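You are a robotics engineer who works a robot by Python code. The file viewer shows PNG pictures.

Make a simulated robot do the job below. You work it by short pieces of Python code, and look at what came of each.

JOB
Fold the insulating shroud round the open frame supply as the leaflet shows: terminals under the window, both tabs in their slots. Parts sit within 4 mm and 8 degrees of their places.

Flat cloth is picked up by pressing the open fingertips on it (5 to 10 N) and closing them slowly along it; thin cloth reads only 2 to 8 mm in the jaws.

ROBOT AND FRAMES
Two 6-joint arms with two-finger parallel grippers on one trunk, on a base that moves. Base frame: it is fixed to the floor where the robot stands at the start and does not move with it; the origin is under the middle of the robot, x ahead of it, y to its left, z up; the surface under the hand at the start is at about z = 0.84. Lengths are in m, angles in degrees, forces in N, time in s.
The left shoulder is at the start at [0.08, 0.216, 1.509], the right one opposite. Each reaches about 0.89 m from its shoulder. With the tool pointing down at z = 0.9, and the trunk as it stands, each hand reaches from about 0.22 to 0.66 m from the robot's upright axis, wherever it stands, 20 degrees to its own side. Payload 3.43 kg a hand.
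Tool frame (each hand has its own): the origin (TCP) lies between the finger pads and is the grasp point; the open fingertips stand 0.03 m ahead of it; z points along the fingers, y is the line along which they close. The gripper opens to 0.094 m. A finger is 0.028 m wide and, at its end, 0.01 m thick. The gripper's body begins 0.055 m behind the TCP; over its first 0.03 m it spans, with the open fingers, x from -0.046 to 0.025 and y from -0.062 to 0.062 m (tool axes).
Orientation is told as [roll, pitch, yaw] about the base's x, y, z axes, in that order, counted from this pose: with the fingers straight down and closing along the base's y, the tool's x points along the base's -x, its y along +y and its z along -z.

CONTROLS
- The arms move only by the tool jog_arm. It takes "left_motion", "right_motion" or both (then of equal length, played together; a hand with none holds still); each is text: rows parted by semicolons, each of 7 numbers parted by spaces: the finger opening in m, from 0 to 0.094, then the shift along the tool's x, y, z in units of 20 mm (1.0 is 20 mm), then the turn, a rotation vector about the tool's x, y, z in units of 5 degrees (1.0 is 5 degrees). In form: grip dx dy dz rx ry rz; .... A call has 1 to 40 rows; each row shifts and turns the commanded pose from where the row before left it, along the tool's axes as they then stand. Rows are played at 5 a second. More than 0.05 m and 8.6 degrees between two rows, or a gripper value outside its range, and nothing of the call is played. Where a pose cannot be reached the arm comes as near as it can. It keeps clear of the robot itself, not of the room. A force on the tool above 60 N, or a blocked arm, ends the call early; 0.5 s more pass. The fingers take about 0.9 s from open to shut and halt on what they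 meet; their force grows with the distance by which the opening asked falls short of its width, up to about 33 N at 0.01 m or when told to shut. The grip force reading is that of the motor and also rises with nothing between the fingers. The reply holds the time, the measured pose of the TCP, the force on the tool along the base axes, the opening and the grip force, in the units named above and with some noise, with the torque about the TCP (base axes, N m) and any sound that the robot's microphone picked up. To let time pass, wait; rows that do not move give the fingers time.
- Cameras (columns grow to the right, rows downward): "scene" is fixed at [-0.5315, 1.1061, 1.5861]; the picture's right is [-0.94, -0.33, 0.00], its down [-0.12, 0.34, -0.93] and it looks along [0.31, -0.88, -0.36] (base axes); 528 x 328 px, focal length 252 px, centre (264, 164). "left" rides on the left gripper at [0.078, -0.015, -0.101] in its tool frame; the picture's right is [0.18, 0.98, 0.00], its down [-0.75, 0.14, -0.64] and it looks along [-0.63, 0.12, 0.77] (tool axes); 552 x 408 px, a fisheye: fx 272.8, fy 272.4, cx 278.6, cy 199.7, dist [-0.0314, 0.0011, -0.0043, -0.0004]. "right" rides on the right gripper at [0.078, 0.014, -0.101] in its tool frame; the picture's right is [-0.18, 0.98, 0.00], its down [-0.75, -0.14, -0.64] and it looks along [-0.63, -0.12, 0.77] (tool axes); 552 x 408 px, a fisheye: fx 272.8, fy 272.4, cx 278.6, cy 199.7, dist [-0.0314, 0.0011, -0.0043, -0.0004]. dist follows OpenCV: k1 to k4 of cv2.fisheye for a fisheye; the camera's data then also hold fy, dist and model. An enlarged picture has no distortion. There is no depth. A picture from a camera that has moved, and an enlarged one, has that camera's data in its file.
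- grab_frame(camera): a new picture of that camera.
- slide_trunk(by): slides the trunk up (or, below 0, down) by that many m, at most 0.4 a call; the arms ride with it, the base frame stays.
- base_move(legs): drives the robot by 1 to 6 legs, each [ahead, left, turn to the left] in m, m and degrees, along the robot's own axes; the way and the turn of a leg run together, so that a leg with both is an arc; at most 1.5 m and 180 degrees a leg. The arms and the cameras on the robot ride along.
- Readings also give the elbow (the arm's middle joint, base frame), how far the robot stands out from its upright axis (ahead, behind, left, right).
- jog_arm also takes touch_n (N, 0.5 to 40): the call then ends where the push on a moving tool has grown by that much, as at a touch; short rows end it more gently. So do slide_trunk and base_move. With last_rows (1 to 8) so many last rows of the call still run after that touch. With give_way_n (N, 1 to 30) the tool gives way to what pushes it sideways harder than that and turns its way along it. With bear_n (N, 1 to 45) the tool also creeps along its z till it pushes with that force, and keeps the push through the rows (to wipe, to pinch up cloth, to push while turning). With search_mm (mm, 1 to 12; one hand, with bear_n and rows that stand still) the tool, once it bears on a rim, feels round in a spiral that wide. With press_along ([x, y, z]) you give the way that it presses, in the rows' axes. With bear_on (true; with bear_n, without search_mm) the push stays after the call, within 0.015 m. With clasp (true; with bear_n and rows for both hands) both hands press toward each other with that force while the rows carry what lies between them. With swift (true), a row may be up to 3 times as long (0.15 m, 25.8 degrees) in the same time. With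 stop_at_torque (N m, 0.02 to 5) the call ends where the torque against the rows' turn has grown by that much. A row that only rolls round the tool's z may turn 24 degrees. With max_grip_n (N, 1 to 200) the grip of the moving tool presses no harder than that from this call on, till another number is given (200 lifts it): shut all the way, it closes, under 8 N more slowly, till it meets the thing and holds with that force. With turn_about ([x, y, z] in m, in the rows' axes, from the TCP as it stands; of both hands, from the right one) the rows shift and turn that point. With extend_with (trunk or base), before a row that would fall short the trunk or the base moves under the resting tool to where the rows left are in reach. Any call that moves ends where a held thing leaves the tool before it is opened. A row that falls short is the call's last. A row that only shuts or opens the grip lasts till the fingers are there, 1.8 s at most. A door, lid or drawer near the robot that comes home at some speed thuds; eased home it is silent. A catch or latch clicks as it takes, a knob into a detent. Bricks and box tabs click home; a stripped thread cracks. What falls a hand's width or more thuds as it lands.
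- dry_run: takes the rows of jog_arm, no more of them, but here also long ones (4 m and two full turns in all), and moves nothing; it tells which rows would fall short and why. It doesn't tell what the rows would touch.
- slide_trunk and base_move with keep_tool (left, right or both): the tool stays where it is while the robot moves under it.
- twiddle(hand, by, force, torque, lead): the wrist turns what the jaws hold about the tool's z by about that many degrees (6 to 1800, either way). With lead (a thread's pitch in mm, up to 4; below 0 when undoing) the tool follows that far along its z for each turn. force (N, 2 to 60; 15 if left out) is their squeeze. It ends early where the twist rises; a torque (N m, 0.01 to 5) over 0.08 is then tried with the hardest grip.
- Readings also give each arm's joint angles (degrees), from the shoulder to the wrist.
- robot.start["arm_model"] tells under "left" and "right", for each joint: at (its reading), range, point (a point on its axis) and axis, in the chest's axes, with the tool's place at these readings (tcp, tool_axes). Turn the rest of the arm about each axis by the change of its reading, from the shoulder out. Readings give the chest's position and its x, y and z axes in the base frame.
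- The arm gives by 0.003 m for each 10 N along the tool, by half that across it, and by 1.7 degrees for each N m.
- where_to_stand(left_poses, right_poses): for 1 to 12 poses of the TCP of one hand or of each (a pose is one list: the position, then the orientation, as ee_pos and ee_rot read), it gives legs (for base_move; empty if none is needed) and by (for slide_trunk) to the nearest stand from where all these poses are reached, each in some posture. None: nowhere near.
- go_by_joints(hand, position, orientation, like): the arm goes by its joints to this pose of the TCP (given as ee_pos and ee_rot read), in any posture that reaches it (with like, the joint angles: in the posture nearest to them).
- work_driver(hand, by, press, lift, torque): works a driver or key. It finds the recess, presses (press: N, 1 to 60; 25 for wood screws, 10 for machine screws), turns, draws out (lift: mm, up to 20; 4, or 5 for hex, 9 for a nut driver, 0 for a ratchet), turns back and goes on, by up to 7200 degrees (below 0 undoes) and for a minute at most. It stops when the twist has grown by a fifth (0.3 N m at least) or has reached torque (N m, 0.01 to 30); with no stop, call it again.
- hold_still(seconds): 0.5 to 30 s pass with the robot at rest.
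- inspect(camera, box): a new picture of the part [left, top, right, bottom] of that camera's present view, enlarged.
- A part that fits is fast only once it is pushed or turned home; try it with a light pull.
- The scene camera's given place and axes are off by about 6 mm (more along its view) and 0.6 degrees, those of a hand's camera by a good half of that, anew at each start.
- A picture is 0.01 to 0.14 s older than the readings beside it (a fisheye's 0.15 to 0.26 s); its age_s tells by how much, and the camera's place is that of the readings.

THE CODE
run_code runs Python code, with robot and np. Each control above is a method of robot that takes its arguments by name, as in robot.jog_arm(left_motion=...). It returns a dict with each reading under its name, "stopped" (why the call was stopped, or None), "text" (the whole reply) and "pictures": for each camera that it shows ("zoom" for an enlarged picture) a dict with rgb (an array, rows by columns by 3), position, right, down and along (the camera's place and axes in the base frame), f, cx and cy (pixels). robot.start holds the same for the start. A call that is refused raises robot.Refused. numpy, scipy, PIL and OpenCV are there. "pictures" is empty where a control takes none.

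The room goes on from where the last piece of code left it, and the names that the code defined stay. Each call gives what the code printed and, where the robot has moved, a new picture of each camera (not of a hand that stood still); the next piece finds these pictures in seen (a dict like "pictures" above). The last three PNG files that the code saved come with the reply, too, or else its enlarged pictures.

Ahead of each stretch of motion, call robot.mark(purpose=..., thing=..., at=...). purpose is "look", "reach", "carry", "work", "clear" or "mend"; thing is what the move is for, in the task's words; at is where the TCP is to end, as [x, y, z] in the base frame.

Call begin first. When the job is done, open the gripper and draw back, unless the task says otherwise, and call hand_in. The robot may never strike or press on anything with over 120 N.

Request:
begin()

```text
The code runs in /workdir/runs/start0.
t: 0.0
left_ee_pos: [0.5588, 0.3093, 1.0497]
left_ee_rot: [0.0, 0.0, 0.0]
left_wrist_force: [-0.9, 0.2, -0.4]
left_moment: [0.02, -0.04, 0.02]
left_gripper_width: 0.0941
left_grip_force: 0.1
left_joint angles: [11.0, 22.8, 0.0, 86.0, 0.0, -108.8, -11.0]
left_elbow: [0.2521, 0.2466, 1.1901]
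right_ee_pos: [0.6072, -0.1977, 1.1104]
right_ee_rot: [-0.1, 0.0, 0.0]
right_wrist_force: [0.2, -0.4, -0.8]
right_moment: [0.02, 0.01, -0.02]
right_gripper_width: 0.094
right_grip_force: 0.0
right_joint angles: [-1.9, 31.7, 0.0, 82.5, 0.0, -114.1, 1.9]
right_elbow: [0.3022, -0.207, 1.22]
trunk travel left (down, up): [-0.84, 0.0]
robot x, y, heading: [-0.0007, -0.0015, -0.0]
stands out: [0.653, 0.332, 0.371, 0.304]
chest position: [0.0009, 0.0007, 1.5081]
chest axes: [[1.0, 0.0, -0.0003], [0.0, 1.0, 0.0], [0.0003, 0.0, 1.0]]
at 0 s; pictures: scene, right, left
```

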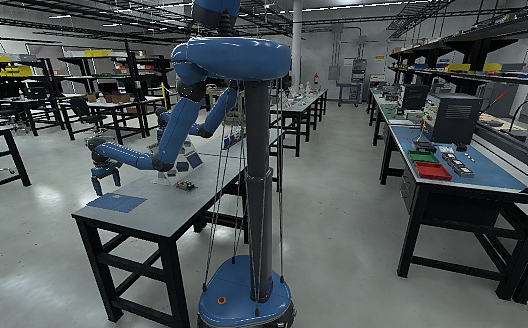

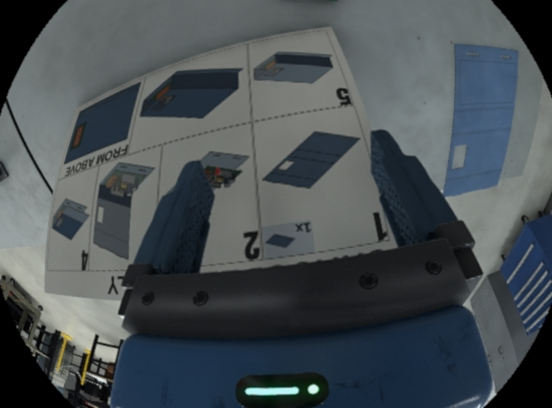

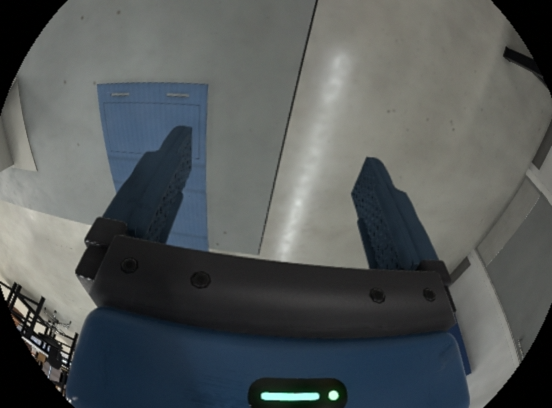

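```python
import numpy as np, cv2
from PIL import Image
print(robot.start.keys())
for k,v in robot.start['pictures'].items():
    print(k,{a:b for a,b in v.items() if a!='rgb'})
r=robot.inspect(camera='scene',box=[70,130,230,230]); Image.fromarray(r['pictures']['zoom']['rgb']).save('a.png'); print({a:b for a,b in r['pictures']['zoom'].items() if a!='rgb'},r['pictures']['zoom']['rgb'].shape)
r=robot.inspect(camera='right',box=[40,20,400,300]); Image.fromarray(r['pictures']['zoom']['rgb'][::-1,::-1]).save('b.png')
print(r['text'])
```

```text
dict_keys(['stopped', 'text', 't', 'left_ee_pos', 'left_ee_rot', 'left_wrist_force', 'left_moment', 'left_gripper_width', 'left_grip_force', 'left_joint angles', 'left_elbow', 'right_ee_pos', 'right_ee_rot', 'right_wrist_force', 'right_moment', 'right_gripper_width', 'right_grip_force', 'right_joint angles', 'right_elbow', 'trunk travel left (down, up)', 'robot x, y, heading', 'stands out', 'chest position', 'chest axes', 'pictures', 'arm_model'])
scene {'position': array([-0.5315,  1.1061,  1.5861]), 'right': array([-0.9428, -0.3333,  0.    ]), 'down': array([-0.1212,  0.343 , -0.9315]), 'along': array([ 0.3104, -0.8782, -0.3638]), 'f': 252.2, 'cx': 264.0, 'cy': 164.0, 'age_s': 0.032}
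right {'position': array([ 0.5293, -0.1826,  1.2117]), 'right': array([1.849e-01, 9.828e-01, 3.000e-04]), 'down': array([ 0.7527, -0.1418,  0.6428]), 'along': array([ 0.6318, -0.1186, -0.7661]), 'f': 272.8, 'cx': 278.6, 'cy': 199.7, 'fy': 272.4, 'dist': array([-0.0314,  0.0011, -0.0043, -0.0004]), 'model': 'fisheye', 'age_s': 0.211}
left {'position': array([0.4805, 0.294 , 1.151 ]), 'right': array([-1.847e-01,  9.828e-01, -6.000e-04]), 'down': array([0.7545, 0.1422, 0.6406]), 'along': array([ 0.6298,  0.1178, -0.7678]), 'f': 272.8, 'cx': 278.6, 'cy': 199.7, 'fy': 272.4, 'dist': array([-0.0314,  0.0011, -0.0043, -0.0004]), 'model': 'fisheye', 'age_s': 0.206}
{'position': array([-0.5315,  1.1061,  1.5861]), 'right': array([-0.9428, -0.3333,  0.    ]), 'down': array([-0.1212,  0.343 , -0.9315]), 'along': array([ 0.3104, -0.8782, -0.3638]), 'f': 827.3, 'cx': 637.9, 'cy': 111.5, 'age_s': 0.032} (328, 528, 3)
0.74 times; it has an f, cx and cy of its own
at 0 s; pictures: a.png, b.png
```

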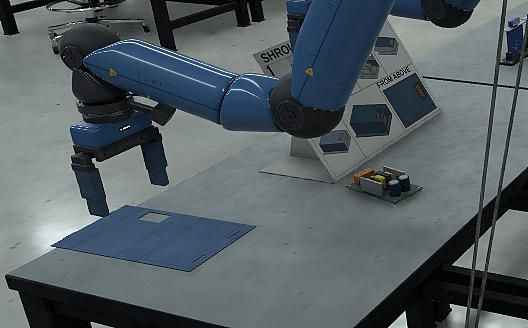

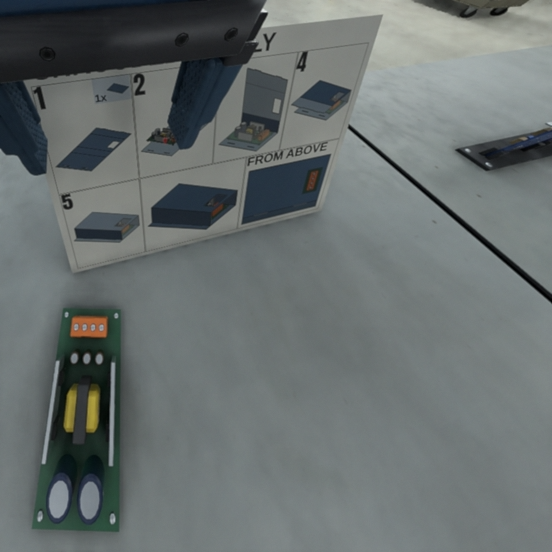

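```python
def zoom(cam,box,name=None,flip=False):
    r=robot.inspect(camera=cam,box=list(map(int,box))); p=r['pictures']['zoom']
    if name:
        Image.fromarray(p['rgb'][::-1,::-1] if flip else p['rgb']).save(name)
    return p
def meta(p): return {a:(np.round(b,4) if isinstance(b,np.ndarray) else b) for a,b in p.items() if a!='rgb'}
p=zoom('right',[250,110,380,230],'a.png',True); print(meta(p),p['rgb'].shape)
p=zoom('right',[245,30,355,115],'b.png',True); print(meta(p),p['rgb'].shape)
p=zoom('right',[135,50,250,140],'c.png',True); print(meta(p),p['rgb'].shape)
```

```text
{'position': array([ 0.5293, -0.1826,  1.2117]), 'right': array([1.849e-01, 9.828e-01, 3.000e-04]), 'down': array([ 0.7527, -0.1418,  0.6428]), 'along': array([ 0.6318, -0.1186, -0.7661]), 'f': 1063.0, 'cx': 116.4, 'cy': 406.2, 'age_s': 0.211} (552, 552, 3)
{'position': array([ 0.5293, -0.1826,  1.2117]), 'right': array([1.849e-01, 9.828e-01, 3.000e-04]), 'down': array([ 0.7527, -0.1418,  0.6428]), 'along': array([ 0.6318, -0.1186, -0.7661]), 'f': 1134.7, 'cx': 164.8, 'cy': 889.5, 'age_s': 0.211} (552, 552, 3)
{'position': array([ 0.5293, -0.1826,  1.2117]), 'right': array([1.849e-01, 9.828e-01, 3.000e-04]), 'down': array([ 0.7527, -0.1418,  0.6428]), 'along': array([ 0.6318, -0.1186, -0.7661]), 'f': 965.2, 'cx': 655.3, 'cy': 726.0, 'age_s': 0.211} (552, 552, 3)
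at 0 s; pictures: a.png, b.png, c.png
```

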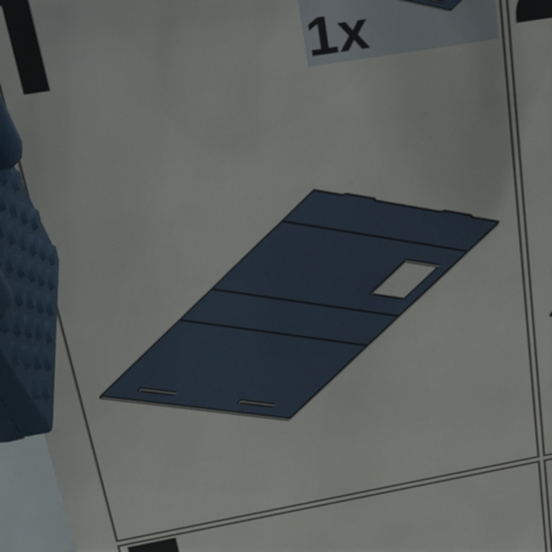

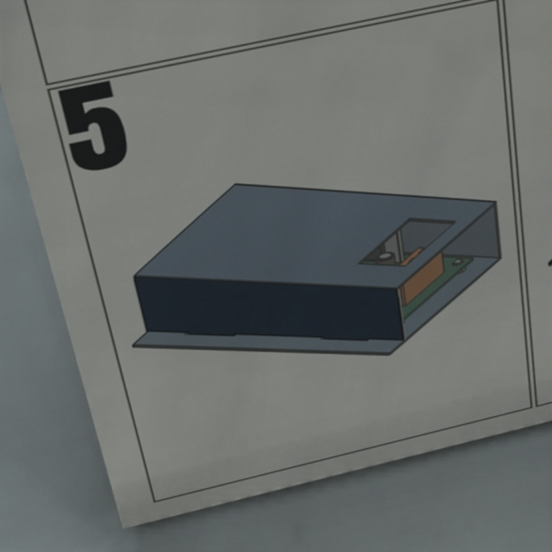

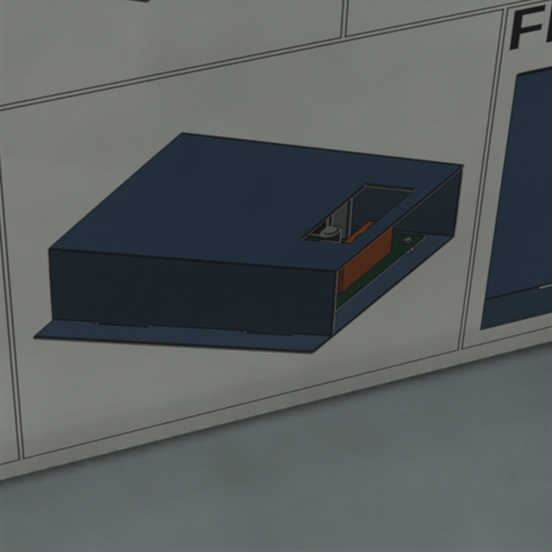

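```python
p=zoom('right',[60,75,150,170],'a.png',True); print(meta(p),p['rgb'].shape)
p=zoom('right',[45,155,165,275],'b.png',True); print(meta(p),p['rgb'].shape)
p=zoom('right',[180,135,260,215],'c.png',True); print(meta(p),p['rgb'].shape)
```

```text
{'position': array([ 0.5293, -0.1826,  1.2117]), 'right': array([1.849e-01, 9.828e-01, 3.000e-04]), 'down': array([ 0.7527, -0.1418,  0.6428]), 'along': array([ 0.6318, -0.1186, -0.7661]), 'f': 784.2, 'cx': 956.7, 'cy': 596.0, 'age_s': 0.211} (552, 552, 3)
{'position': array([ 0.5293, -0.1826,  1.2117]), 'right': array([1.849e-01, 9.828e-01, 3.000e-04]), 'down': array([ 0.7527, -0.1418,  0.6428]), 'along': array([ 0.6318, -0.1186, -0.7661]), 'f': 671.5, 'cx': 850.8, 'cy': 217.5, 'age_s': 0.211} (552, 552, 3)
{'position': array([ 0.5293, -0.1826,  1.2117]), 'right': array([1.849e-01, 9.828e-01, 3.000e-04]), 'down': array([ 0.7527, -0.1418,  0.6428]), 'along': array([ 0.6318, -0.1186, -0.7661]), 'f': 1726.7, 'cx': 670.1, 'cy': 445.1, 'age_s': 0.211} (552, 552, 3)
at 0 s; pictures: a.png, b.png, c.png
```

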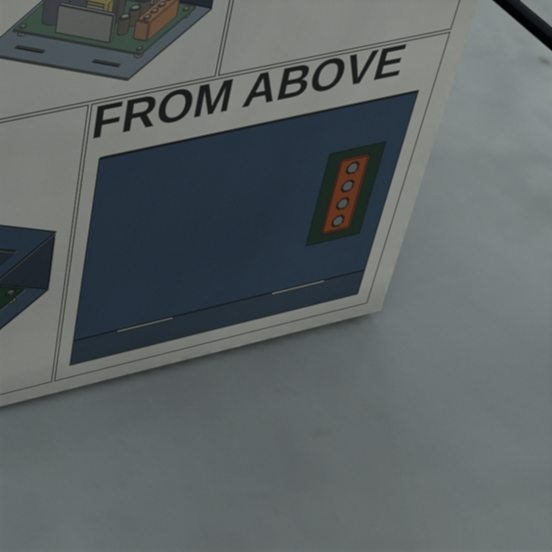

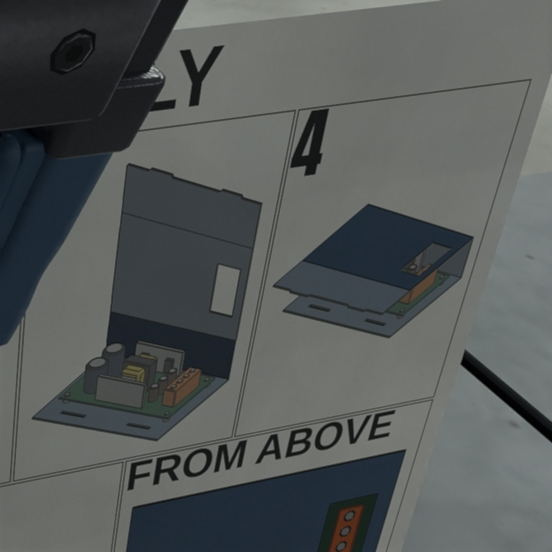

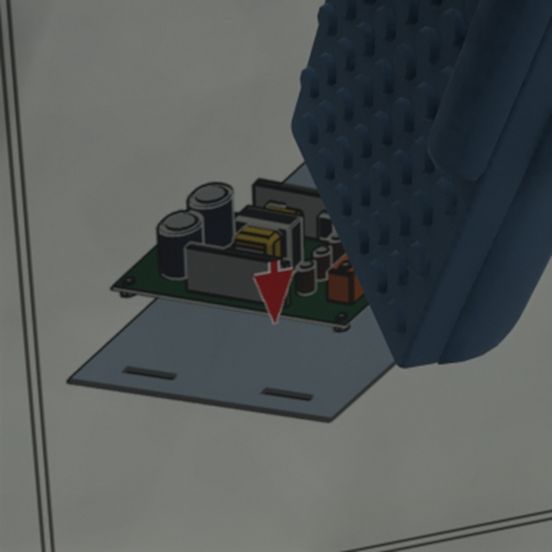

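```python
Z={}
Z['L_sheet']=zoom('left',[85,70,225,260],'a.png',False); print(meta(Z['L_sheet']))
Z['R_sheet']=zoom('right',[435,35,525,205],'b.png',False); print(meta(Z['R_sheet']))
Z['S_sheet']=zoom('scene',[80,180,155,225],'c.png',False); print(meta(Z['S_sheet']))
```

```text
{'position': array([0.4805, 0.294 , 1.151 ]), 'right': array([-1.847e-01,  9.828e-01, -6.000e-04]), 'down': array([0.7545, 0.1422, 0.6406]), 'along': array([ 0.6298,  0.1178, -0.7678]), 'f': 580.4, 'cx': 623.7, 'cy': 388.5, 'age_s': 0.206}
{'position': array([ 0.5293, -0.1826,  1.2117]), 'right': array([1.849e-01, 9.828e-01, 3.000e-04]), 'down': array([ 0.7527, -0.1418,  0.6428]), 'along': array([ 0.6318, -0.1186, -0.7661]), 'f': 254.0, 'cx': 7.1, 'cy': 544.5, 'age_s': 0.211}
{'position': array([-0.5315,  1.1061,  1.5861]), 'right': array([-0.9428, -0.3333,  0.    ]), 'down': array([-0.1212,  0.343 , -0.9315]), 'along': array([ 0.3104, -0.8782, -0.3638]), 'f': 1775.7, 'cx': 1295.4, 'cy': -107.0, 'age_s': 0.032}
at 0 s; pictures: a.png, b.png, c.png
```

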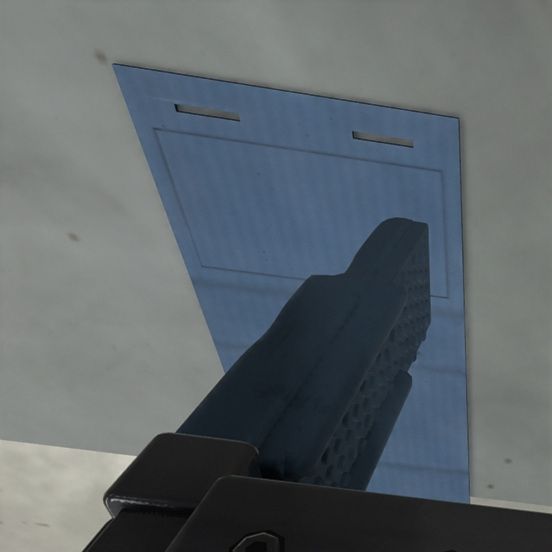

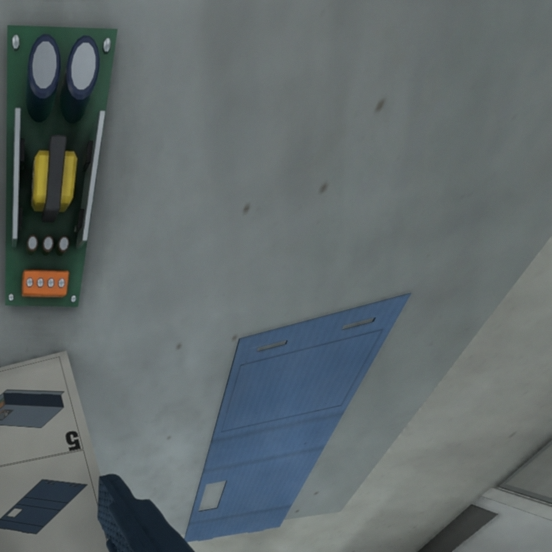

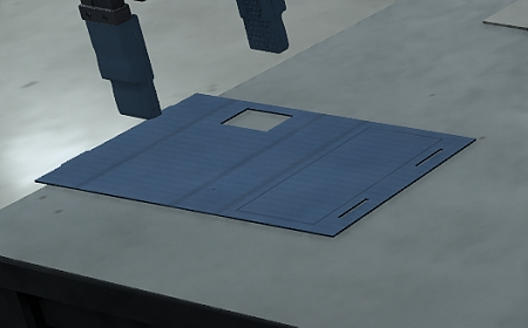

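```python
def ray(p,u,v):
    if p.get('model')=='fisheye':
        K=np.array([[p['f'],0,p['cx']],[0,p['fy'],p['cy']],[0,0,1]])
        x,y=cv2.fisheye.undistortPoints(np.array([[[u,v]]],float),K,np.array(p['dist'],float))[0,0]
    else:
        x=(u-p['cx'])/p['f']; y=(v-p['cy'])/p['f']
    d=np.array(p['along'])+x*np.array(p['right'])+y*np.array(p['down'])
    return np.array(p['position']),d/np.linalg.norm(d)
def atz(p,u,v,z):
    o,d=ray(p,u,v); return o+d*(z-o[2])/d[2]
def tri(obs):
    A=np.zeros((3,3));b=np.zeros(3);R=[]
    for p,u,v in obs:
        o,d=ray(p,u,v);M=np.eye(3)-np.outer(d,d);A+=M;b+=M@o;R.append((o,M))
    X=np.linalg.solve(A,b)
    return X,[round(float(np.linalg.norm(M@(X-o))*1000),1) for o,M in R]
def proj(p,X):
    X=np.atleast_2d(X)-np.array(p['position'])
    c=np.stack([X@p['right'],X@p['down'],X@p['along']],1)
    if p.get('model')=='fisheye':
        K=np.array([[p['f'],0,p['cx']],[0,p['fy'],p['cy']],[0,0,1]])
        return cv2.fisheye.projectPoints(c[None],np.zeros(3),np.zeros(3),K,np.array(p['dist'],float))[0][0]
    return np.stack([p['cx']+p['f']*c[:,0]/c[:,2],p['cy']+p['f']*c[:,1]/c[:,2]],1)
np.set_printoptions(precision=4,suppress=True)
L,R,S=Z['L_sheet'],Z['R_sheet'],Z['S_sheet']
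print(tri([(L,113,64),(R,239,339),(S,476,139)]))
print(tri([(L,459,118),(R,411,293),(S,333,235)]))
print(tri([(R,187,541),(S,197,93)]))
print(tri([(R,281,526),(S,35,181)]))
for z in (0.84,):
  for n,pts in dict(L=[(113,64),(459,118),(175,104),(240,121),(353,131),(414,147),(154,128),(443,170),(448,298),(201,266),(0,440),(552,505)],R=[(239,339),(411,293),(187,541),(281,526),(8,26),(117,29),(78,306),(6,306),(342,511),(552,235),(66,351)],S=[(476,139),(333,235),(197,93),(35,181),(0,212),(395,0)]).items():
    print(n)
    for u,v in pts: print((u,v),atz(dict(L=L,R=R,S=S)[n],u,v,z))
Z['S_sup']=zoom('scene',[165,170,210,198],'a.png')
Z['S_tab']=zoom('scene',[65,185,115,225],'b.png')
Z['R_sheet2']=zoom('right',[440,130,510,200],'c.png')
```

```text
(array([0.5822, 0.0718, 0.8395]), [5.3, 4.1, 5.9])
(array([0.5755, 0.2315, 0.8391]), [4.1, 4.8, 5.5])
(array([0.8836, 0.0915, 0.8387]), [5.9, 5.9])
(array([0.8788, 0.2489, 0.8368]), [6.5, 6.5])
L
(113, 64) [0.5829 0.0656 0.84  ]
(459, 118) [0.5769 0.2277 0.84  ]
(175, 104) [0.5963 0.0893 0.84  ]
(240, 121) [0.5988 0.1191 0.84  ]
(353, 131) [0.5932 0.1746 0.84  ]
(414, 147) [0.5956 0.2048 0.84  ]
(154, 128) [0.6104 0.0754 0.84  ]
(443, 170) [0.6048 0.2195 0.84  ]
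(448, 298) [0.6842 0.2216 0.84  ]
(201, 266) [0.689  0.0776 0.84  ]
(0, 440) [ 0.8725 -0.1113  0.84  ]
(552, 505) [0.8717 0.3061 0.84  ]
R
(239, 339) [0.5847 0.0757 0.84  ]
(411, 293) [0.5772 0.2375 0.84  ]
(187, 541) [0.8903 0.0954 0.84  ]
(281, 526) [0.8844 0.2527 0.84  ]
(8, 26) [ 0.3676 -0.1514  0.84  ]
(117, 29) [ 0.3828 -0.0759  0.84  ]
(78, 306) [ 0.523  -0.1042  0.84  ]
(6, 306) [ 0.5087 -0.1798  0.84  ]
(342, 511) [0.8686 0.3401 0.84  ]
(552, 235) [0.556  0.3364 0.84  ]
(66, 351) [ 0.5593 -0.1183  0.84  ]
S
(476, 139) [0.5716 0.0814 0.84  ]
(333, 235) [0.5646 0.2387 0.84  ]
(197, 93) [0.8692 0.0979 0.84  ]
(35, 181) [0.8595 0.257  0.84  ]
(0, 212) [0.8401 0.3006 0.84  ]
(395, 0) [ 0.8564 -0.1172  0.84  ]
at 0 s; pictures: a.png, b.png, c.png
```

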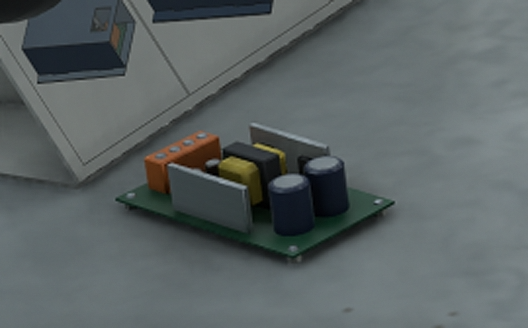

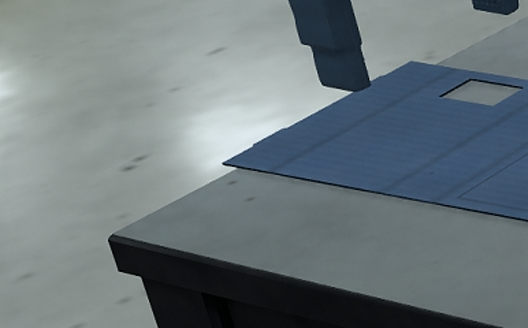

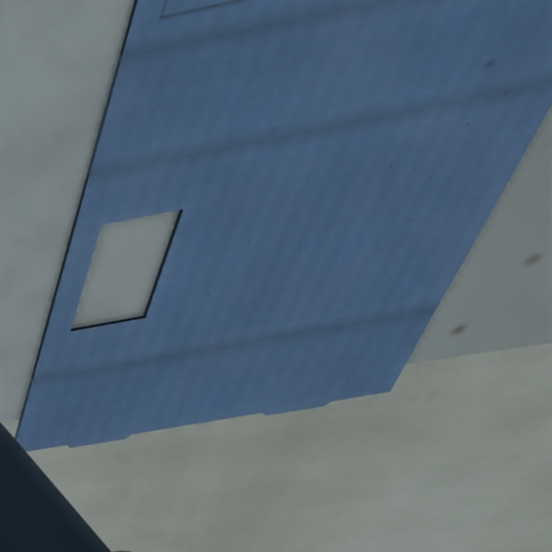

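```python
import json
print(robot.start['arm_model'])
def ortho(p,x0,x1,y0,y1,z,res=0.0004,name=None,grid=0.01,gain=1.0):
    # picture: up = +x, left = +y
    xs=np.arange(x1,x0,-res); ys=np.arange(y1,y0,-res)
    X,Y=np.meshgrid(xs,ys,indexing='ij')
    P=np.stack([X.ravel(),Y.ravel(),np.full(X.size,z)],1)
    uv=proj(p,P).reshape(len(xs),len(ys),2).astype(np.float32)
    im=cv2.remap(np.ascontiguousarray(p['rgb']),uv[...,0],uv[...,1],cv2.INTER_CUBIC)
    im=np.clip(im.astype(float)*gain,0,255).astype(np.uint8)
    if grid:
        for x in np.arange(np.ceil(x0/grid)*grid,x1,grid):
            r=int(round((x1-x)/res)); cv2.line(im,(0,r),(6,r),(255,255,0),1); cv2.putText(im,'%d'%round(x*1000),(8,r+4),0,0.33,(255,255,0),1)
        for i,y in enumerate(np.arange(np.ceil(y0/grid)*grid,y1,grid)):
            c=int(round((y1-y)/res)); cv2.line(im,(c,0),(c,6),(255,255,0),1)
            if i%2==0: cv2.putText(im,'%d'%round(y*1000),(c-10,17),0,0.33,(255,255,0),1)
    if name: Image.fromarray(im).save(name)
    return im
Z['R_sheet3']=zoom('right',[445,40,520,125])
ortho(Z['R_sheet2'],0.66,0.91,0.06,0.28,0.841,0.0003,'a.png',gain=1.4)
ortho(Z['L_sheet'],0.56,0.89,0.05,0.27,0.841,0.0004,'b.png',gain=1.4)
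ortho(Z['R_sheet'],0.35,0.55,-0.2,-0.05,0.846,0.0003,'c.png',gain=1.4)
```

```text
{'left': {'at': [11.03, 22.8, 0.0, 85.97, 0.0, -108.77, -11.03], 'range': [[-107.0, 107.0], [-66.0, 124.0], [0.0, 0.0], [2.0, 147.0], [-164.0, 164.0], [-115.0, 115.0], [-172.0, 172.0]], 'point': [[0.0795, 0.2156, 0.1021], [0.0796, 0.2156, 0.0002], [0.121, 0.2237, -0.1], [0.251, 0.249, -0.3195], [0.3572, 0.2697, -0.3218], [0.5578, 0.3088, -0.2523], [0.5578, 0.3088, -0.3223]], 'axis': [[-0.0003, 0.0, 1.0], [0.1913, -0.9815, 0.0], [0.0, 0.0, 0.0], [0.1913, -0.9815, 0.0], [-0.9292, -0.1811, -0.322], [0.1913, -0.9815, 0.0], [-0.0003, -0.0001, 1.0]], 'slides': [False, False, False, False, False, False, False], 'tcp': [0.5579, 0.3088, -0.4573], 'tool_axes': [[-1.0, 0.0, -0.0003], [0.0, 1.0, 0.0001], [0.0003, 0.0001, -1.0]]}, 'right': {'at': [-1.95, 31.69, 0.0, 82.45, 0.0, -114.14, 1.95], 'range': [[-107.0, 107.0], [-66.0, 124.0], [0.0, 0.0], [2.0, 147.0], [-164.0, 164.0], [-115.0, 115.0], [-172.0, 172.0]], 'point': [[0.0795, -0.2157, 0.1021], [0.0796, -0.2157, 0.0002], [0.1367, -0.2137, -0.0923], [0.3014, -0.2081, -0.2887], [0.4092, -0.2045, -0.2809], [0.6061, -0.1978, -0.1925], [0.6061, -0.1978, -0.2625]], 'axis': [[0.0003, 0.0, -1.0], [0.0339, -0.9994, 0.0], [0.0, 0.0, 0.0], [0.0339, -0.9994, 0.0], [0.9119, 0.031, 0.4092], [0.0339, -0.9994, 0.0], [0.0003, 0.0, -1.0]], 'slides': [False, False, False, False, False, False, False], 'tcp': [0.6062, -0.1978, -0.3975], 'tool_axes': [[-1.0, 0.0001, -0.0003], [0.0001, 1.0, 0.0], [0.0003, 0.0, -1.0]]}}
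at 0 s; pictures: a.png, b.png, c.png
```

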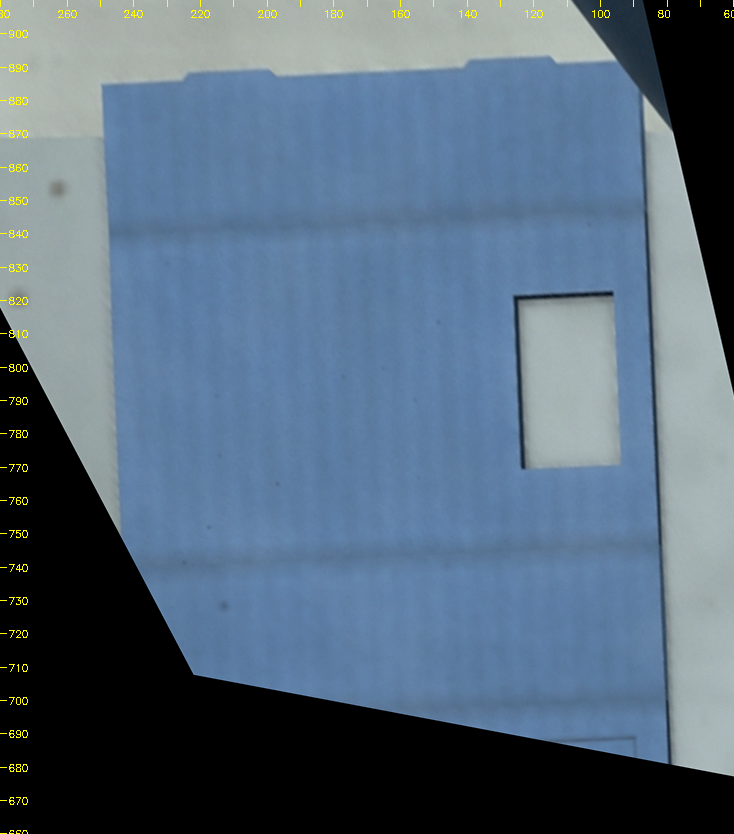

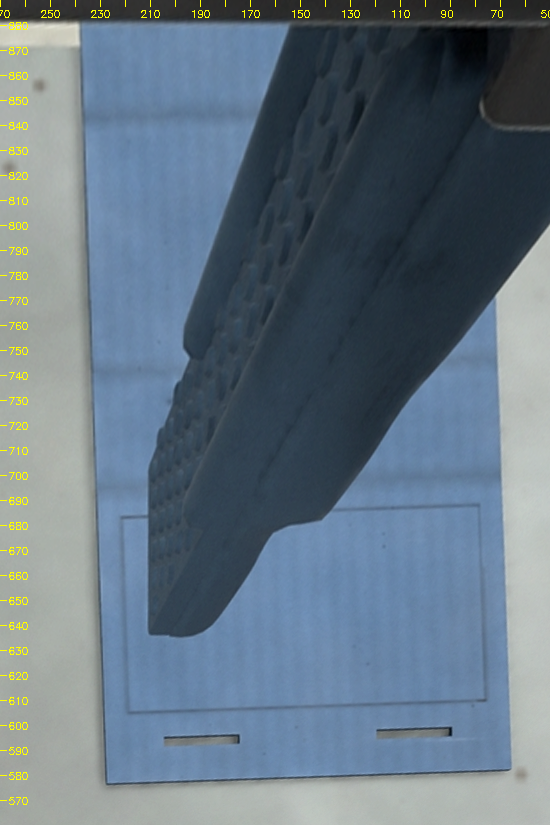

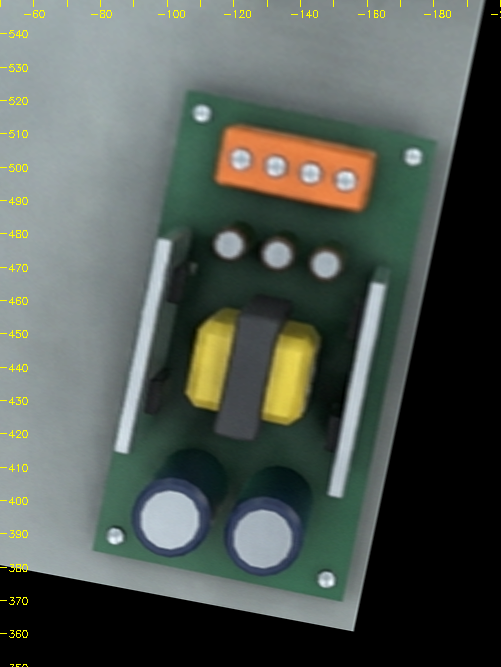

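```python
from scipy.spatial.transform import Rotation as Rot, Slerp
from scipy.optimize import least_squares
AM=robot.start['arm_model']
R0=np.diag([-1.,1,-1])
def rpy2R(r): return Rot.from_euler('xyz',r,degrees=True).as_matrix()@R0
def R2rpy(Rm): return Rot.from_matrix(Rm@R0.T).as_euler('xyz',degrees=True)
def fk(h,q,pts=False):
    m=AM[h]; Rm=np.eye(3); t=np.zeros(3); P=[]
    for i in range(7):
        p=np.array(m['point'][i]); P.append(Rm@p+t)
        if i==2: continue
        a=np.array(m['axis'][i]); a=a/np.linalg.norm(a)
        Ri=cv2.Rodrigues(a*np.radians(q[i]-m['at'][i]))[0]
        t=t+Rm@(p-Ri@p); Rm=Rm@Ri
    out=(Rm@np.array(m['tcp'])+t, Rm@np.array(m['tool_axes']).T)
    return out+(np.array(P),) if pts else out
print(fk('left',robot.start['left_joint angles']))
P0=robot.start['pictures']
sc=P0['scene']
for n,(u,v,z) in dict(tab_far_left=(71,213,.84),tab_near_left=(173,238,.84),near_edge=(245,167,.84),leg_far=(112,322,0),base_front=(198,305,0.2),base_back=(296,305,0.2),othertab=(403,277,0),othertab2=(502,293,0)).items(): print(n,atz(sc,u,v,z))
print('black thing',atz(P0['left'],506,54,0), 'blue', atz(P0['left'],462,340,0),atz(P0['left'],468,255,0),atz(P0['left'],535,170,0))
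print('R',atz(P0['right'],478,250,0),atz(P0['right'],500,270,0),atz(P0['right'],525,220,0),atz(P0['right'],528,335,0))
a=ortho(P0['left'],-1.0,3.0,-0.5,3.0,0,0.006,'a.png',grid=0.2)
zoom('scene',[60,150,310,328],'b.png')
zoom('scene',[150,0,330,200],'c.png')
r=robot.grab_frame(camera='left'); print(r['text'], r.keys())
```

```text
(array([ 0.5579,  0.3085, -0.4571]), array([[-1.    , -0.    ,  0.0003],
       [ 0.    ,  1.    ,  0.0001],
       [-0.0003,  0.0001, -1.    ]]))
tab_far_left [0.8495 0.344  0.84  ]
tab_near_left [0.1887 0.3364 0.84  ]
near_edge [ 0.2248 -0.5836  0.84  ]
leg_far [0.8124 0.3319 0.    ]
base_front [0.2353 0.1672 0.2   ]
base_back [-0.3387 -0.0358  0.2   ]
othertab [-1.0666 -0.738  -0.    ]
othertab2 [-1.7421 -0.8142  0.    ]
black thing [0.2185 1.4633 0.    ] blue [4.2154 4.565  0.    ] [1.7372 2.2117 0.    ] [0.779  2.3181 0.    ]
R [2.4713 1.3363 0.    ] [3.0632 1.9742 0.    ] [ 2.213   1.8943 -0.    ] [11.4512  9.2099  0.    ]
taken dict_keys(['stopped', 'text', 'taken', 'pictures'])
at 0 s; pictures: a.png, b.png, c.png
```

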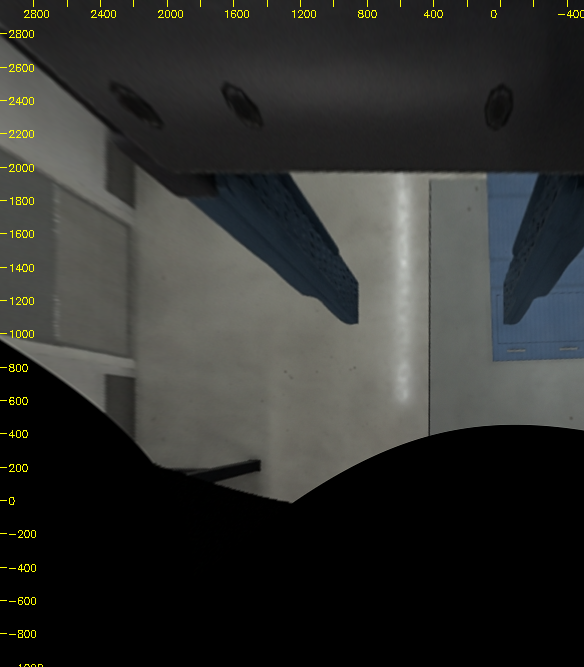

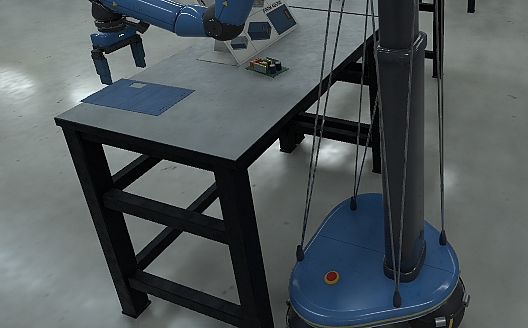

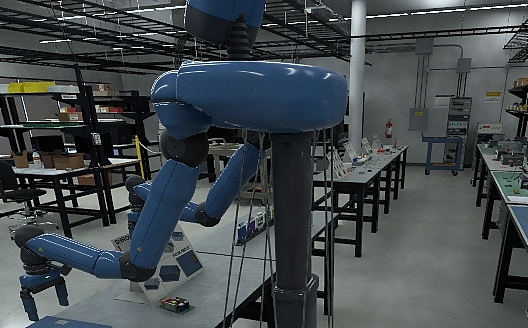

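```python
p=zoom('left',[470,20,545,100],'a.png'); print(meta(p))
Z['Lf']=zoom('left',[330,140,460,300],'b.png')
p=zoom('scene',[85,160,130,205],'c.png')
```

```text
{'position': array([0.4805, 0.294 , 1.151 ]), 'right': array([-0.1847,  0.9828, -0.0006]), 'down': array([0.7545, 0.1422, 0.6406]), 'along': array([ 0.6298,  0.1178, -0.7678]), 'f': 332.5, 'cx': -161.3, 'cy': 712.9, 'age_s': 0.206}
at 0 s; pictures: a.png, b.png, c.png
```

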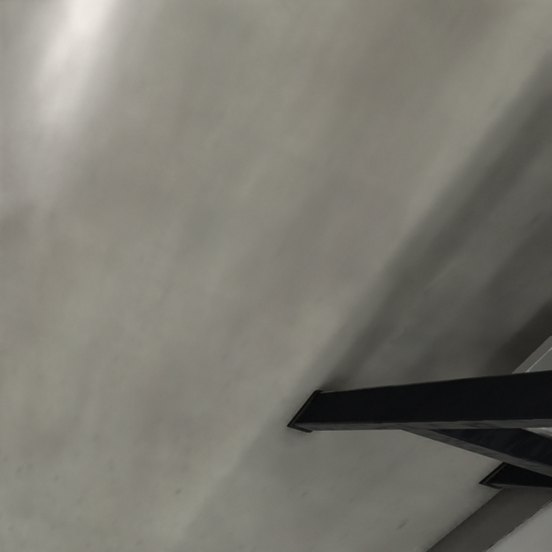

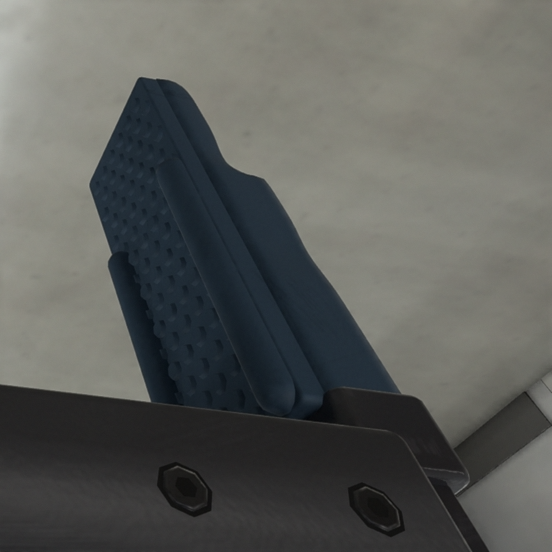

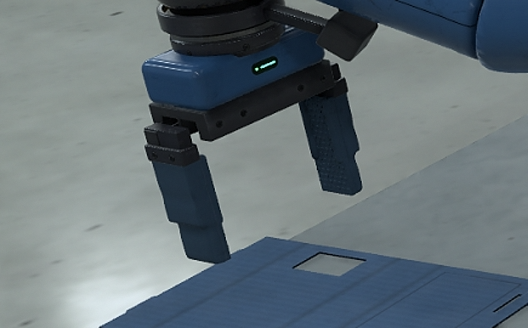

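```python
# finger shape from the picture
p=Z['Lf']; Tp=np.array(robot.start['left_ee_pos']); TR=rpy2R(robot.start['left_ee_rot'])
for uv in [(139,77),(90,184),(165,158),(110,255),(126,254),(283,415)]:
    o,d=ray(p,*uv); o=TR.T@(o-Tp); d=TR.T@d; print(uv,o+d*(0.047-o[1])/d[1])
def Rz(a): return Rot.from_euler('z',a,degrees=True).as_matrix()
IDX=[0,1,3,4,5,6]
def ik(h,pos,Rm,q0,stand):
    X,Y,hd,zc=stand; C=Rz(hd); pc=C.T@(pos-np.array([X,Y,zc])); Rc=C.T@Rm
    rg=np.array(AM[h]['range'])[IDX]
    def f(x):
        q=np.zeros(7); q[IDX]=x; p,Rr=fk(h,q)
        return np.r_[(p-pc)*1000,cv2.Rodrigues(Rc.T@Rr)[0].ravel()*200]
    x=np.array(q0,float)[IDX]
    for it in range(25):
        e=f(x)
        if np.linalg.norm(e)<0.2: break
        J=np.stack([(f(x+0.01*np.eye(6)[k])-e)/0.01 for k in range(6)],1)
        dx=-np.linalg.solve(J.T@J+1e-3*np.eye(6),J.T@e); dx*=min(1,15/np.abs(dx).max())
        x=np.clip(x+dx,rg[:,0],rg[:,1])
    q=np.zeros(7); q[IDX]=x
    return q,np.linalg.norm(f(x))
SH=dict(o=np.array([0.697,0.155,0.841]),yaw=2.2,H=0.0465,W=0.101,F=0.0445,hw=0.081)
def flap(th,sh=None):
    sh=sh or SH; C=Rz(sh['yaw']); es,ev,ez=C.T
    a=np.radians(np.cumsum(th)); d=lambda t: np.cos(t)*es+np.sin(t)*ez
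    h2=sh['o']+sh['H']*d(a[0]); h3=h2+sh['W']*d(a[1])
    return h2,h3,d(a[2]),ev,d(a[2]+np.pi/2)
def grip_pose(th,a,tu,tv,sh=None):
    h2,h3,u,ev,n=flap(th,sh); a=np.radians(a)
    z=-np.cos(a)*ev+np.sin(a)*u; x=-np.cos(a)*u-np.sin(a)*ev; y=np.cross(z,x)
    return h3+tu*u+tv*ev-0.03*z, np.stack([x,y,z],1)
def interp(A,B,n):
    s=Slerp([0,1],Rot.from_matrix([A[1],B[1]]))
    return [(A[0]+(B[0]-A[0])*t,s(t).as_matrix()) for t in np.linspace(0,1,n+1)[1:]]
keys=[((0,0,0),-60,0.040,0.068),((40,5,0),-60,0.040,0.068),((80,12,0),-60,0.040,0.068),((80,12,0),-20,0.03,0.064),((80,12,0),25,0.027,0.063),((85,40,0),25,0.027,0.063),((88,68,5),25,0.027,0.063),((89,71,40),25,0.027,0.063),((90,76,75),25,0.027,0.063),((90,90,90),25,0.027,0.063)]
def test(stand,verbose=True):
    X,Y,hd,zc=stand; C=Rz(hd); q=np.array(robot.start['left_joint angles']); p,Rr=fk('left',q)
    cur=(C@p+[X,Y,zc],C@Rr)
    for k in keys:
        nxt=grip_pose(*k); m=0
        for P in interp(cur,nxt,6):
            q,e=ik('left',*P,q,stand); m=max(m,e)
        cur=nxt; el=C@fk('left',q,True)[2][3]+[X,Y,zc]
        print(k[:2],np.round(q[IDX]),round(m,1),np.round(el,2))
    q,e=ik('right',np.array([0.647,0.153,0.888]),rpy2R([0,0,-88]),robot.start['right_joint angles'],stand); print('R',np.round(q[IDX]),round(e,1))
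for st in [(0.70,0.76,-90,1.36),(0.5,0.76,-75,1.36),(0.42,0.74,-60,1.36)]:
    print(st); test(st)
```

```text
(139, 77) [0.0139 0.047  0.026 ]
(90, 184) [-0.0132  0.047   0.0258]
(165, 158) [0.0108 0.047  0.0036]
(110, 255) [-0.0144  0.047   0.0047]
(126, 254) [-0.0093  0.047  -0.0002]
(283, 415) [ 0.0099  0.047  -0.0482]
(0.7, 0.76, -90, 1.36)
((0, 0, 0), -60) [ 27.   9.  56.  92. -85. -25.] 0.2 [0.96 0.6  1.01]
((40, 5, 0), -60) [  9.  -0. 118.  42. -85.  15.] 0.1 [0.92 0.64 1.  ]
((80, 12, 0), -60) [ -34.   20.  115.  -20. -110.   25.] 0.1 [0.83 0.55 1.03]
((80, 12, 0), -20) [-44.  -1. 116. -49. -64.  45.] 0.0 [0.9  0.66 1.  ]
((80, 12, 0), 25) [ -42.   -2.   84. -130.  -53.  120.] 0.1 [0.9  0.66 1.  ]
((85, 40, 0), 25) [ -44.    0.   80. -134.  -43.   93.] 0.0 [0.89 0.65 1.  ]
((88, 68, 5), 25) [ -45.    2.   78. -127.  -30.   55.] 0.0 [0.88 0.65 1.  ]
((89, 71, 40), 25) [-46.   1.  87. -76. -25. -30.] 0.0 [0.89 0.65 1.  ]
((90, 76, 75), 25) [-49.   5.  87. -56. -44. -86.] 0.0 [0.86 0.64 1.  ]
((90, 90, 90), 25) [ -52.   10.   77.  -62.  -57. -104.] 0.0 [0.84 0.62 1.01]
R [-17.  34.  65.   0. -99.  15.] 0.0
(0.5, 0.76, -75, 1.36)
((0, 0, 0), -60) [ 28.  37.  17.  82. -99. -37.] 52.3 [0.9  0.56 1.09]
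((40, 5, 0), -60) [  17.  124.    2.   99.  -44. -172.] 1064.7 [0.88 0.5  1.59]
((80, 12, 0), -60) [ -11.   98.    2.  128. -115. -172.] 1071.8 [0.75 0.39 1.45]
((80, 12, 0), -20) [  -8.  124.    2.   92. -115. -172.] 934.8 [0.76 0.46 1.59]
((80, 12, 0), 25) [   4.  124.    2.   77.  -83. -172.] 933.1 [0.82 0.47 1.59]
((85, 40, 0), 25) [   1.  124.    2.  119.  -89. -172.] 904.8 [0.81 0.47 1.59]
((88, 68, 5), 25) [  -2.  124.    2.   71. -101. -172.] 940.4 [0.79 0.47 1.59]
((89, 71, 40), 25) [  -5.  124.    2.  119.  -72. -172.] 985.5 [0.78 0.46 1.59]
((90, 76, 75), 25) [  -4.  124.    2.   62.  -90. -172.] 1022.6 [0.78 0.46 1.59]
((90, 90, 90), 25) [  -3.  124.    2.  116. -105. -172.] 1074.2 [0.79 0.47 1.59]
R [-20.  40.  54.   0. -94.  33.] 0.0
(0.42, 0.74, -60, 1.36)
((0, 0, 0), -60) [ 16.  49.   2.  74. -99. -41.] 114.3 [0.86 0.57 1.15]
((40, 5, 0), -60) [  7.  31.  74.  52. -96. -12.] 82.8 [0.78 0.6  1.07]
((80, 12, 0), -60) [ -25.   24.  108.   -0. -102.   -4.] 0.0 [0.66 0.6  1.04]
((80, 12, 0), -20) [-23.   0. 115.   5. -45.  -7.] 0.0 [0.65 0.74 1.  ]
((80, 12, 0), 25) [ -22.    1.   81.  164.  -34. -171.] 22.3 [0.65 0.74 1.  ]
((85, 40, 0), 25) [ -25.    1.   80.  150.  -34. -172.] 49.2 [0.65 0.74 1.  ]
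((88, 68, 5), 25) [ -27.    1.   79.  126.  -30. -172.] 94.7 [0.65 0.74 1.  ]
((89, 71, 40), 25) [ -28.   -1.   88.   75.  -24. -172.] 90.3 [0.65 0.75 1.  ]
((90, 76, 75), 25) [ -34.   -1.   93.   15.  -25. -165.] 35.6 [0.64 0.75 1.  ]
((90, 90, 90), 25) [ -40.    0.   89.  -24.  -27. -153.] 0.0 [0.64 0.74 1.  ]
R [-12.  34.  64.   0. -99.  40.] 0.0
at 0 s; pictures: none, as the robot has not moved
```

```python
last=robot.start
CMD={h:(np.array(last[h+'_ee_pos']),rpy2R(last[h+'_ee_rot'])) for h in ('left','right')}
G={'left':0.094,'right':0.094}
def meas(h,r=None):
    r=r or last
    return np.array(r[h+'_ee_pos']),rpy2R(r[h+'_ee_rot'])
def rows(start,poses,grips):
    out=[];p,Rm=start
    if np.isscalar(grips): grips=[grips]*len(poses)
    for (p2,R2),g in zip(poses,grips):
        d=Rm.T@(p2-p)/0.02; w=np.degrees(Rot.from_matrix(Rm.T@R2).as_rotvec())/5
        out.append(' '.join(['%.4f'%g]+['%.5f'%v for v in np.r_[d,w]])); p,Rm=p2,R2
    return '; '.join(out)
def ease(n):
    t=np.linspace(0,1,n+1)[1:]; return 0.5-0.5*np.cos(np.pi*t)
def line(A,B,n=None,v=0.03,w=7,via=None):
    ang=np.degrees(Rot.from_matrix(A[1].T@B[1]).magnitude())
    pts=[A[0]]+[np.array(x) for x in (via or [])]+[B[0]]
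    Ln=sum(np.linalg.norm(b-a) for a,b in zip(pts,pts[1:]))
    n=n or int(max(2,np.ceil(1.57*max(Ln/v,ang/w))))
    s=Slerp([0,1],Rot.from_matrix([A[1],B[1]]))
    def bez(t):
        q=list(pts)
        while len(q)>1: q=[a+(b-a)*t for a,b in zip(q,q[1:])]
        return q[0]
    return [(bez(t),s(min(1,t)).as_matrix()) for t in ease(n)]
def show(r,hs=('left','right')):
    print('t',r['t'],'stopped',r['stopped'])
    for h in hs: print(h,r[h+'_ee_pos'],r[h+'_ee_rot'],'F',r[h+'_wrist_force'],'M',r[h+'_moment'],'w',r[h+'_gripper_width'],r[h+'_grip_force'],'q',r[h+'_joint angles'])
    known=set(robot.start.keys())
    for k in r:
        if k not in known: print(k,r[k])
def play(left=None,right=None,gl=None,gr=None,**kw):
    global last
    a={};n=max(len(left or []),len(right or []))
    for h,P,g in (('left',left,gl),('right',right,gr)):
        if P:
            g=G[h] if g is None else g
            g=[g]*len(P) if np.isscalar(g) else list(g)
            P=list(P)+[P[-1]]*(n-len(P)); g=g+[g[-1]]*(n-len(g))
            a[h+'_motion']=rows(CMD[h],P,g)
    r=robot.jog_arm(**a,**kw); last=r
    for h,P,g in (('left',left,gl),('right',right,gr)):
        if P:
            CMD[h]=P[-1] if not r['stopped'] else meas(h)
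            if g is not None: G[h]=g if np.isscalar(g) else g[-1]
    show(r,[h for h,P in (('left',left),('right',right)) if P]); return r
T=(np.array([0.447,-0.130,0.975]),rpy2R([0,0,-11.5]))
robot.mark(purpose='reach',thing='open frame supply',at=[0.447,-0.130,0.886])
r=play(right=line(CMD['right'],T,via=[[0.46,-0.135,1.09]]))
print(r['text'])
Z['R1']=zoom('right',[150,10,400,250],'a.png'); print(meta(Z['R1']))
```

```text
t 1.1 stopped None
right [0.5887, -0.1902, 1.1053] [0.2, -0.4, -0.7] F [0.8, 0.3, -0.3] M [-0.03, -0.01, -0.02] w 0.094 0.0 q [-2.9, 28.3, 0.0, 87.3, 0.0, -115.2, 3.7]
right hand out of reach, approached as far as the arm can row 3 (row 3: joint 5 at its end (1 is at the shoulder); short by 0.009 m and 0.0 degrees)
right joints allow a turn about the tool's z of [160.0, -170.0]
t: 1.1
left_ee_pos: [0.5589, 0.3093, 1.0495]
left_ee_rot: [0.0, 0.0, 0.0]
left_wrist_force: [0.5, 0.3, -0.2]
left_moment: [-0.02, 0.02, 0.01]
left_gripper_width: 0.0941
left_grip_force: 0.0
left_joint angles: [11.0, 22.9, 0.0, 85.8, 0.0, -108.7, -11.0]
left_elbow: [0.2512, 0.2482, 1.188]
right_ee_pos: [0.5887, -0.1902, 1.1053]
right_ee_rot: [0.2, -0.4, -0.7]
right_wrist_force: [0.8, 0.3, -0.3]
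right_moment: [-0.03, -0.01, -0.02]
right_gripper_width: 0.094
right_grip_force: 0.0
right_joint angles: [-2.9, 28.3, 0.0, 87.3, 0.0, -115.2, 3.7]
right_elbow: [0.2835, -0.2057, 1.2087]
right hand out of reach, approached as far as the arm can: row 3 (row 3: joint 5 at its end (1 is at the shoulder); short by 0.009 m and 0.0 degrees)
right joints allow a turn about the tool's z of: [160.0, -170.0]
trunk travel left (down, up): [-0.84, 0.0]
robot x, y, heading: [-0.0007, -0.0015, -0.0]
stands out: [0.634, 0.332, 0.371, 0.304]
chest position: [0.0006, 0.0007, 1.5081]
chest axes: [[1.0, 0.0, -0.0001], [0.0, 1.0, 0.0], [0.0001, 0.0, 1.0]]
{'position': array([ 0.5089, -0.1725,  1.2061]), 'right': array([0.1962, 0.9806, 0.0022]), 'down': array([ 0.7473, -0.151 ,  0.6471]), 'along': array([ 0.6349, -0.1253, -0.7624]), 'f': 437.3, 'cx': 285.7, 'cy': 442.4, 'age_s': 0.241}
at 1 s; pictures: scene, right, a.png
```

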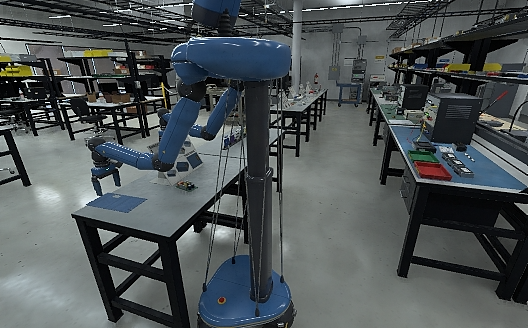

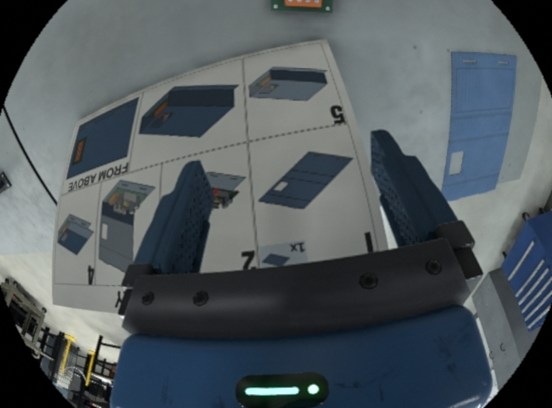

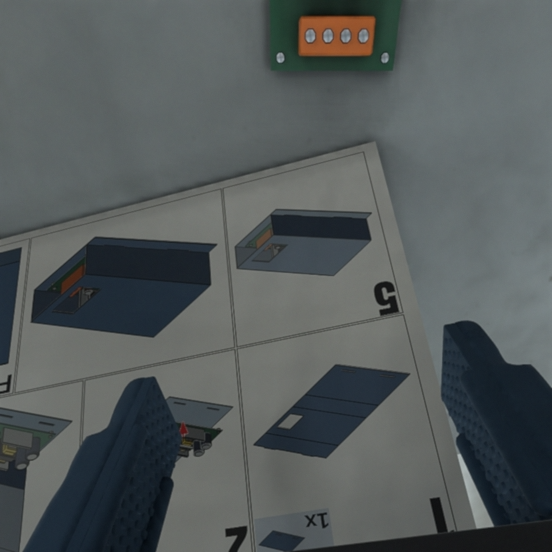

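```python
pr=P0['right']
A=atz(pr,331,27,0.843);B=atz(pr,78,106,0.843); e=(B-A)/np.linalg.norm(B-A); print(A,B)
o,d=ray(pr,45,293); C=o+d*((B-o)@e)/(d@e); print('top right',C,'top left',A+C-B)
nrm=np.cross(B-A,C-B); nrm/=np.linalg.norm(nrm); print(nrm)
def stand_now():
    c=last['chest position']; ax=np.array(last['chest axes']); return (c[0],c[1],np.degrees(np.arctan2(ax[0][1],ax[0][0])),c[2])
def check(h,P,dry=True):
    q=np.array(last[h+'_joint angles']); Q=[];E=[]
    for p in P:
        q,e=ik(h,*p,q,stand_now()); Q.append(q[IDX]); E.append(e)
    Q=np.array(Q); print(h,len(P),'min',Q.min(0).round(),'max',Q.max(0).round(),'err',round(max(E),1),'step',np.abs(np.diff(Q,axis=0)).max().round(1) if len(P)>1 else 0)
    if dry: print(robot.dry_run(**{h+'_motion':rows(CMD[h],P[:40],G[h])})['text'])
P=line(CMD['right'],T,via=[[0.52,-0.155,1.03]])
check('right',P)
for p,Rm in P:
    pts=[p+Rm@np.array(k) for k in [(-.014,-.057,.03),(-.014,.057,.03),(-.046,.062,-.055),(-.046,-.062,-.055)]]
    print(p,min(abs((x-A)@nrm) for x in pts).round(3))
```

```text
[ 0.559  -0.1191  0.843 ] [ 0.5637 -0.5384  0.843 ]
top right [ 0.7175 -0.5367  1.108 ] top left [ 0.7129 -0.1174  1.108 ]
[-0.8647 -0.0096  0.5021]
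right 10 min [ -13.    3.   97.    0. -106.   22.] max [ -10.    9.   99.    0. -102.   25.] err 0.2 step 1.8
every row is in reach
[ 0.4505 -0.1312  0.9776] 0.124
[ 0.4596 -0.1343  0.9845] 0.12
[ 0.4709 -0.1382  0.993 ] 0.114
[ 0.48   -0.1413  0.9999] 0.11
[ 0.4835 -0.1425  1.0025] 0.108
[ 0.48   -0.1413  0.9999] 0.11
[ 0.4709 -0.1382  0.993 ] 0.114
[ 0.4596 -0.1343  0.9845] 0.12
[ 0.4505 -0.1312  0.9776] 0.124
[ 0.447 -0.13   0.975] 0.126
at 1 s; pictures: scene
```

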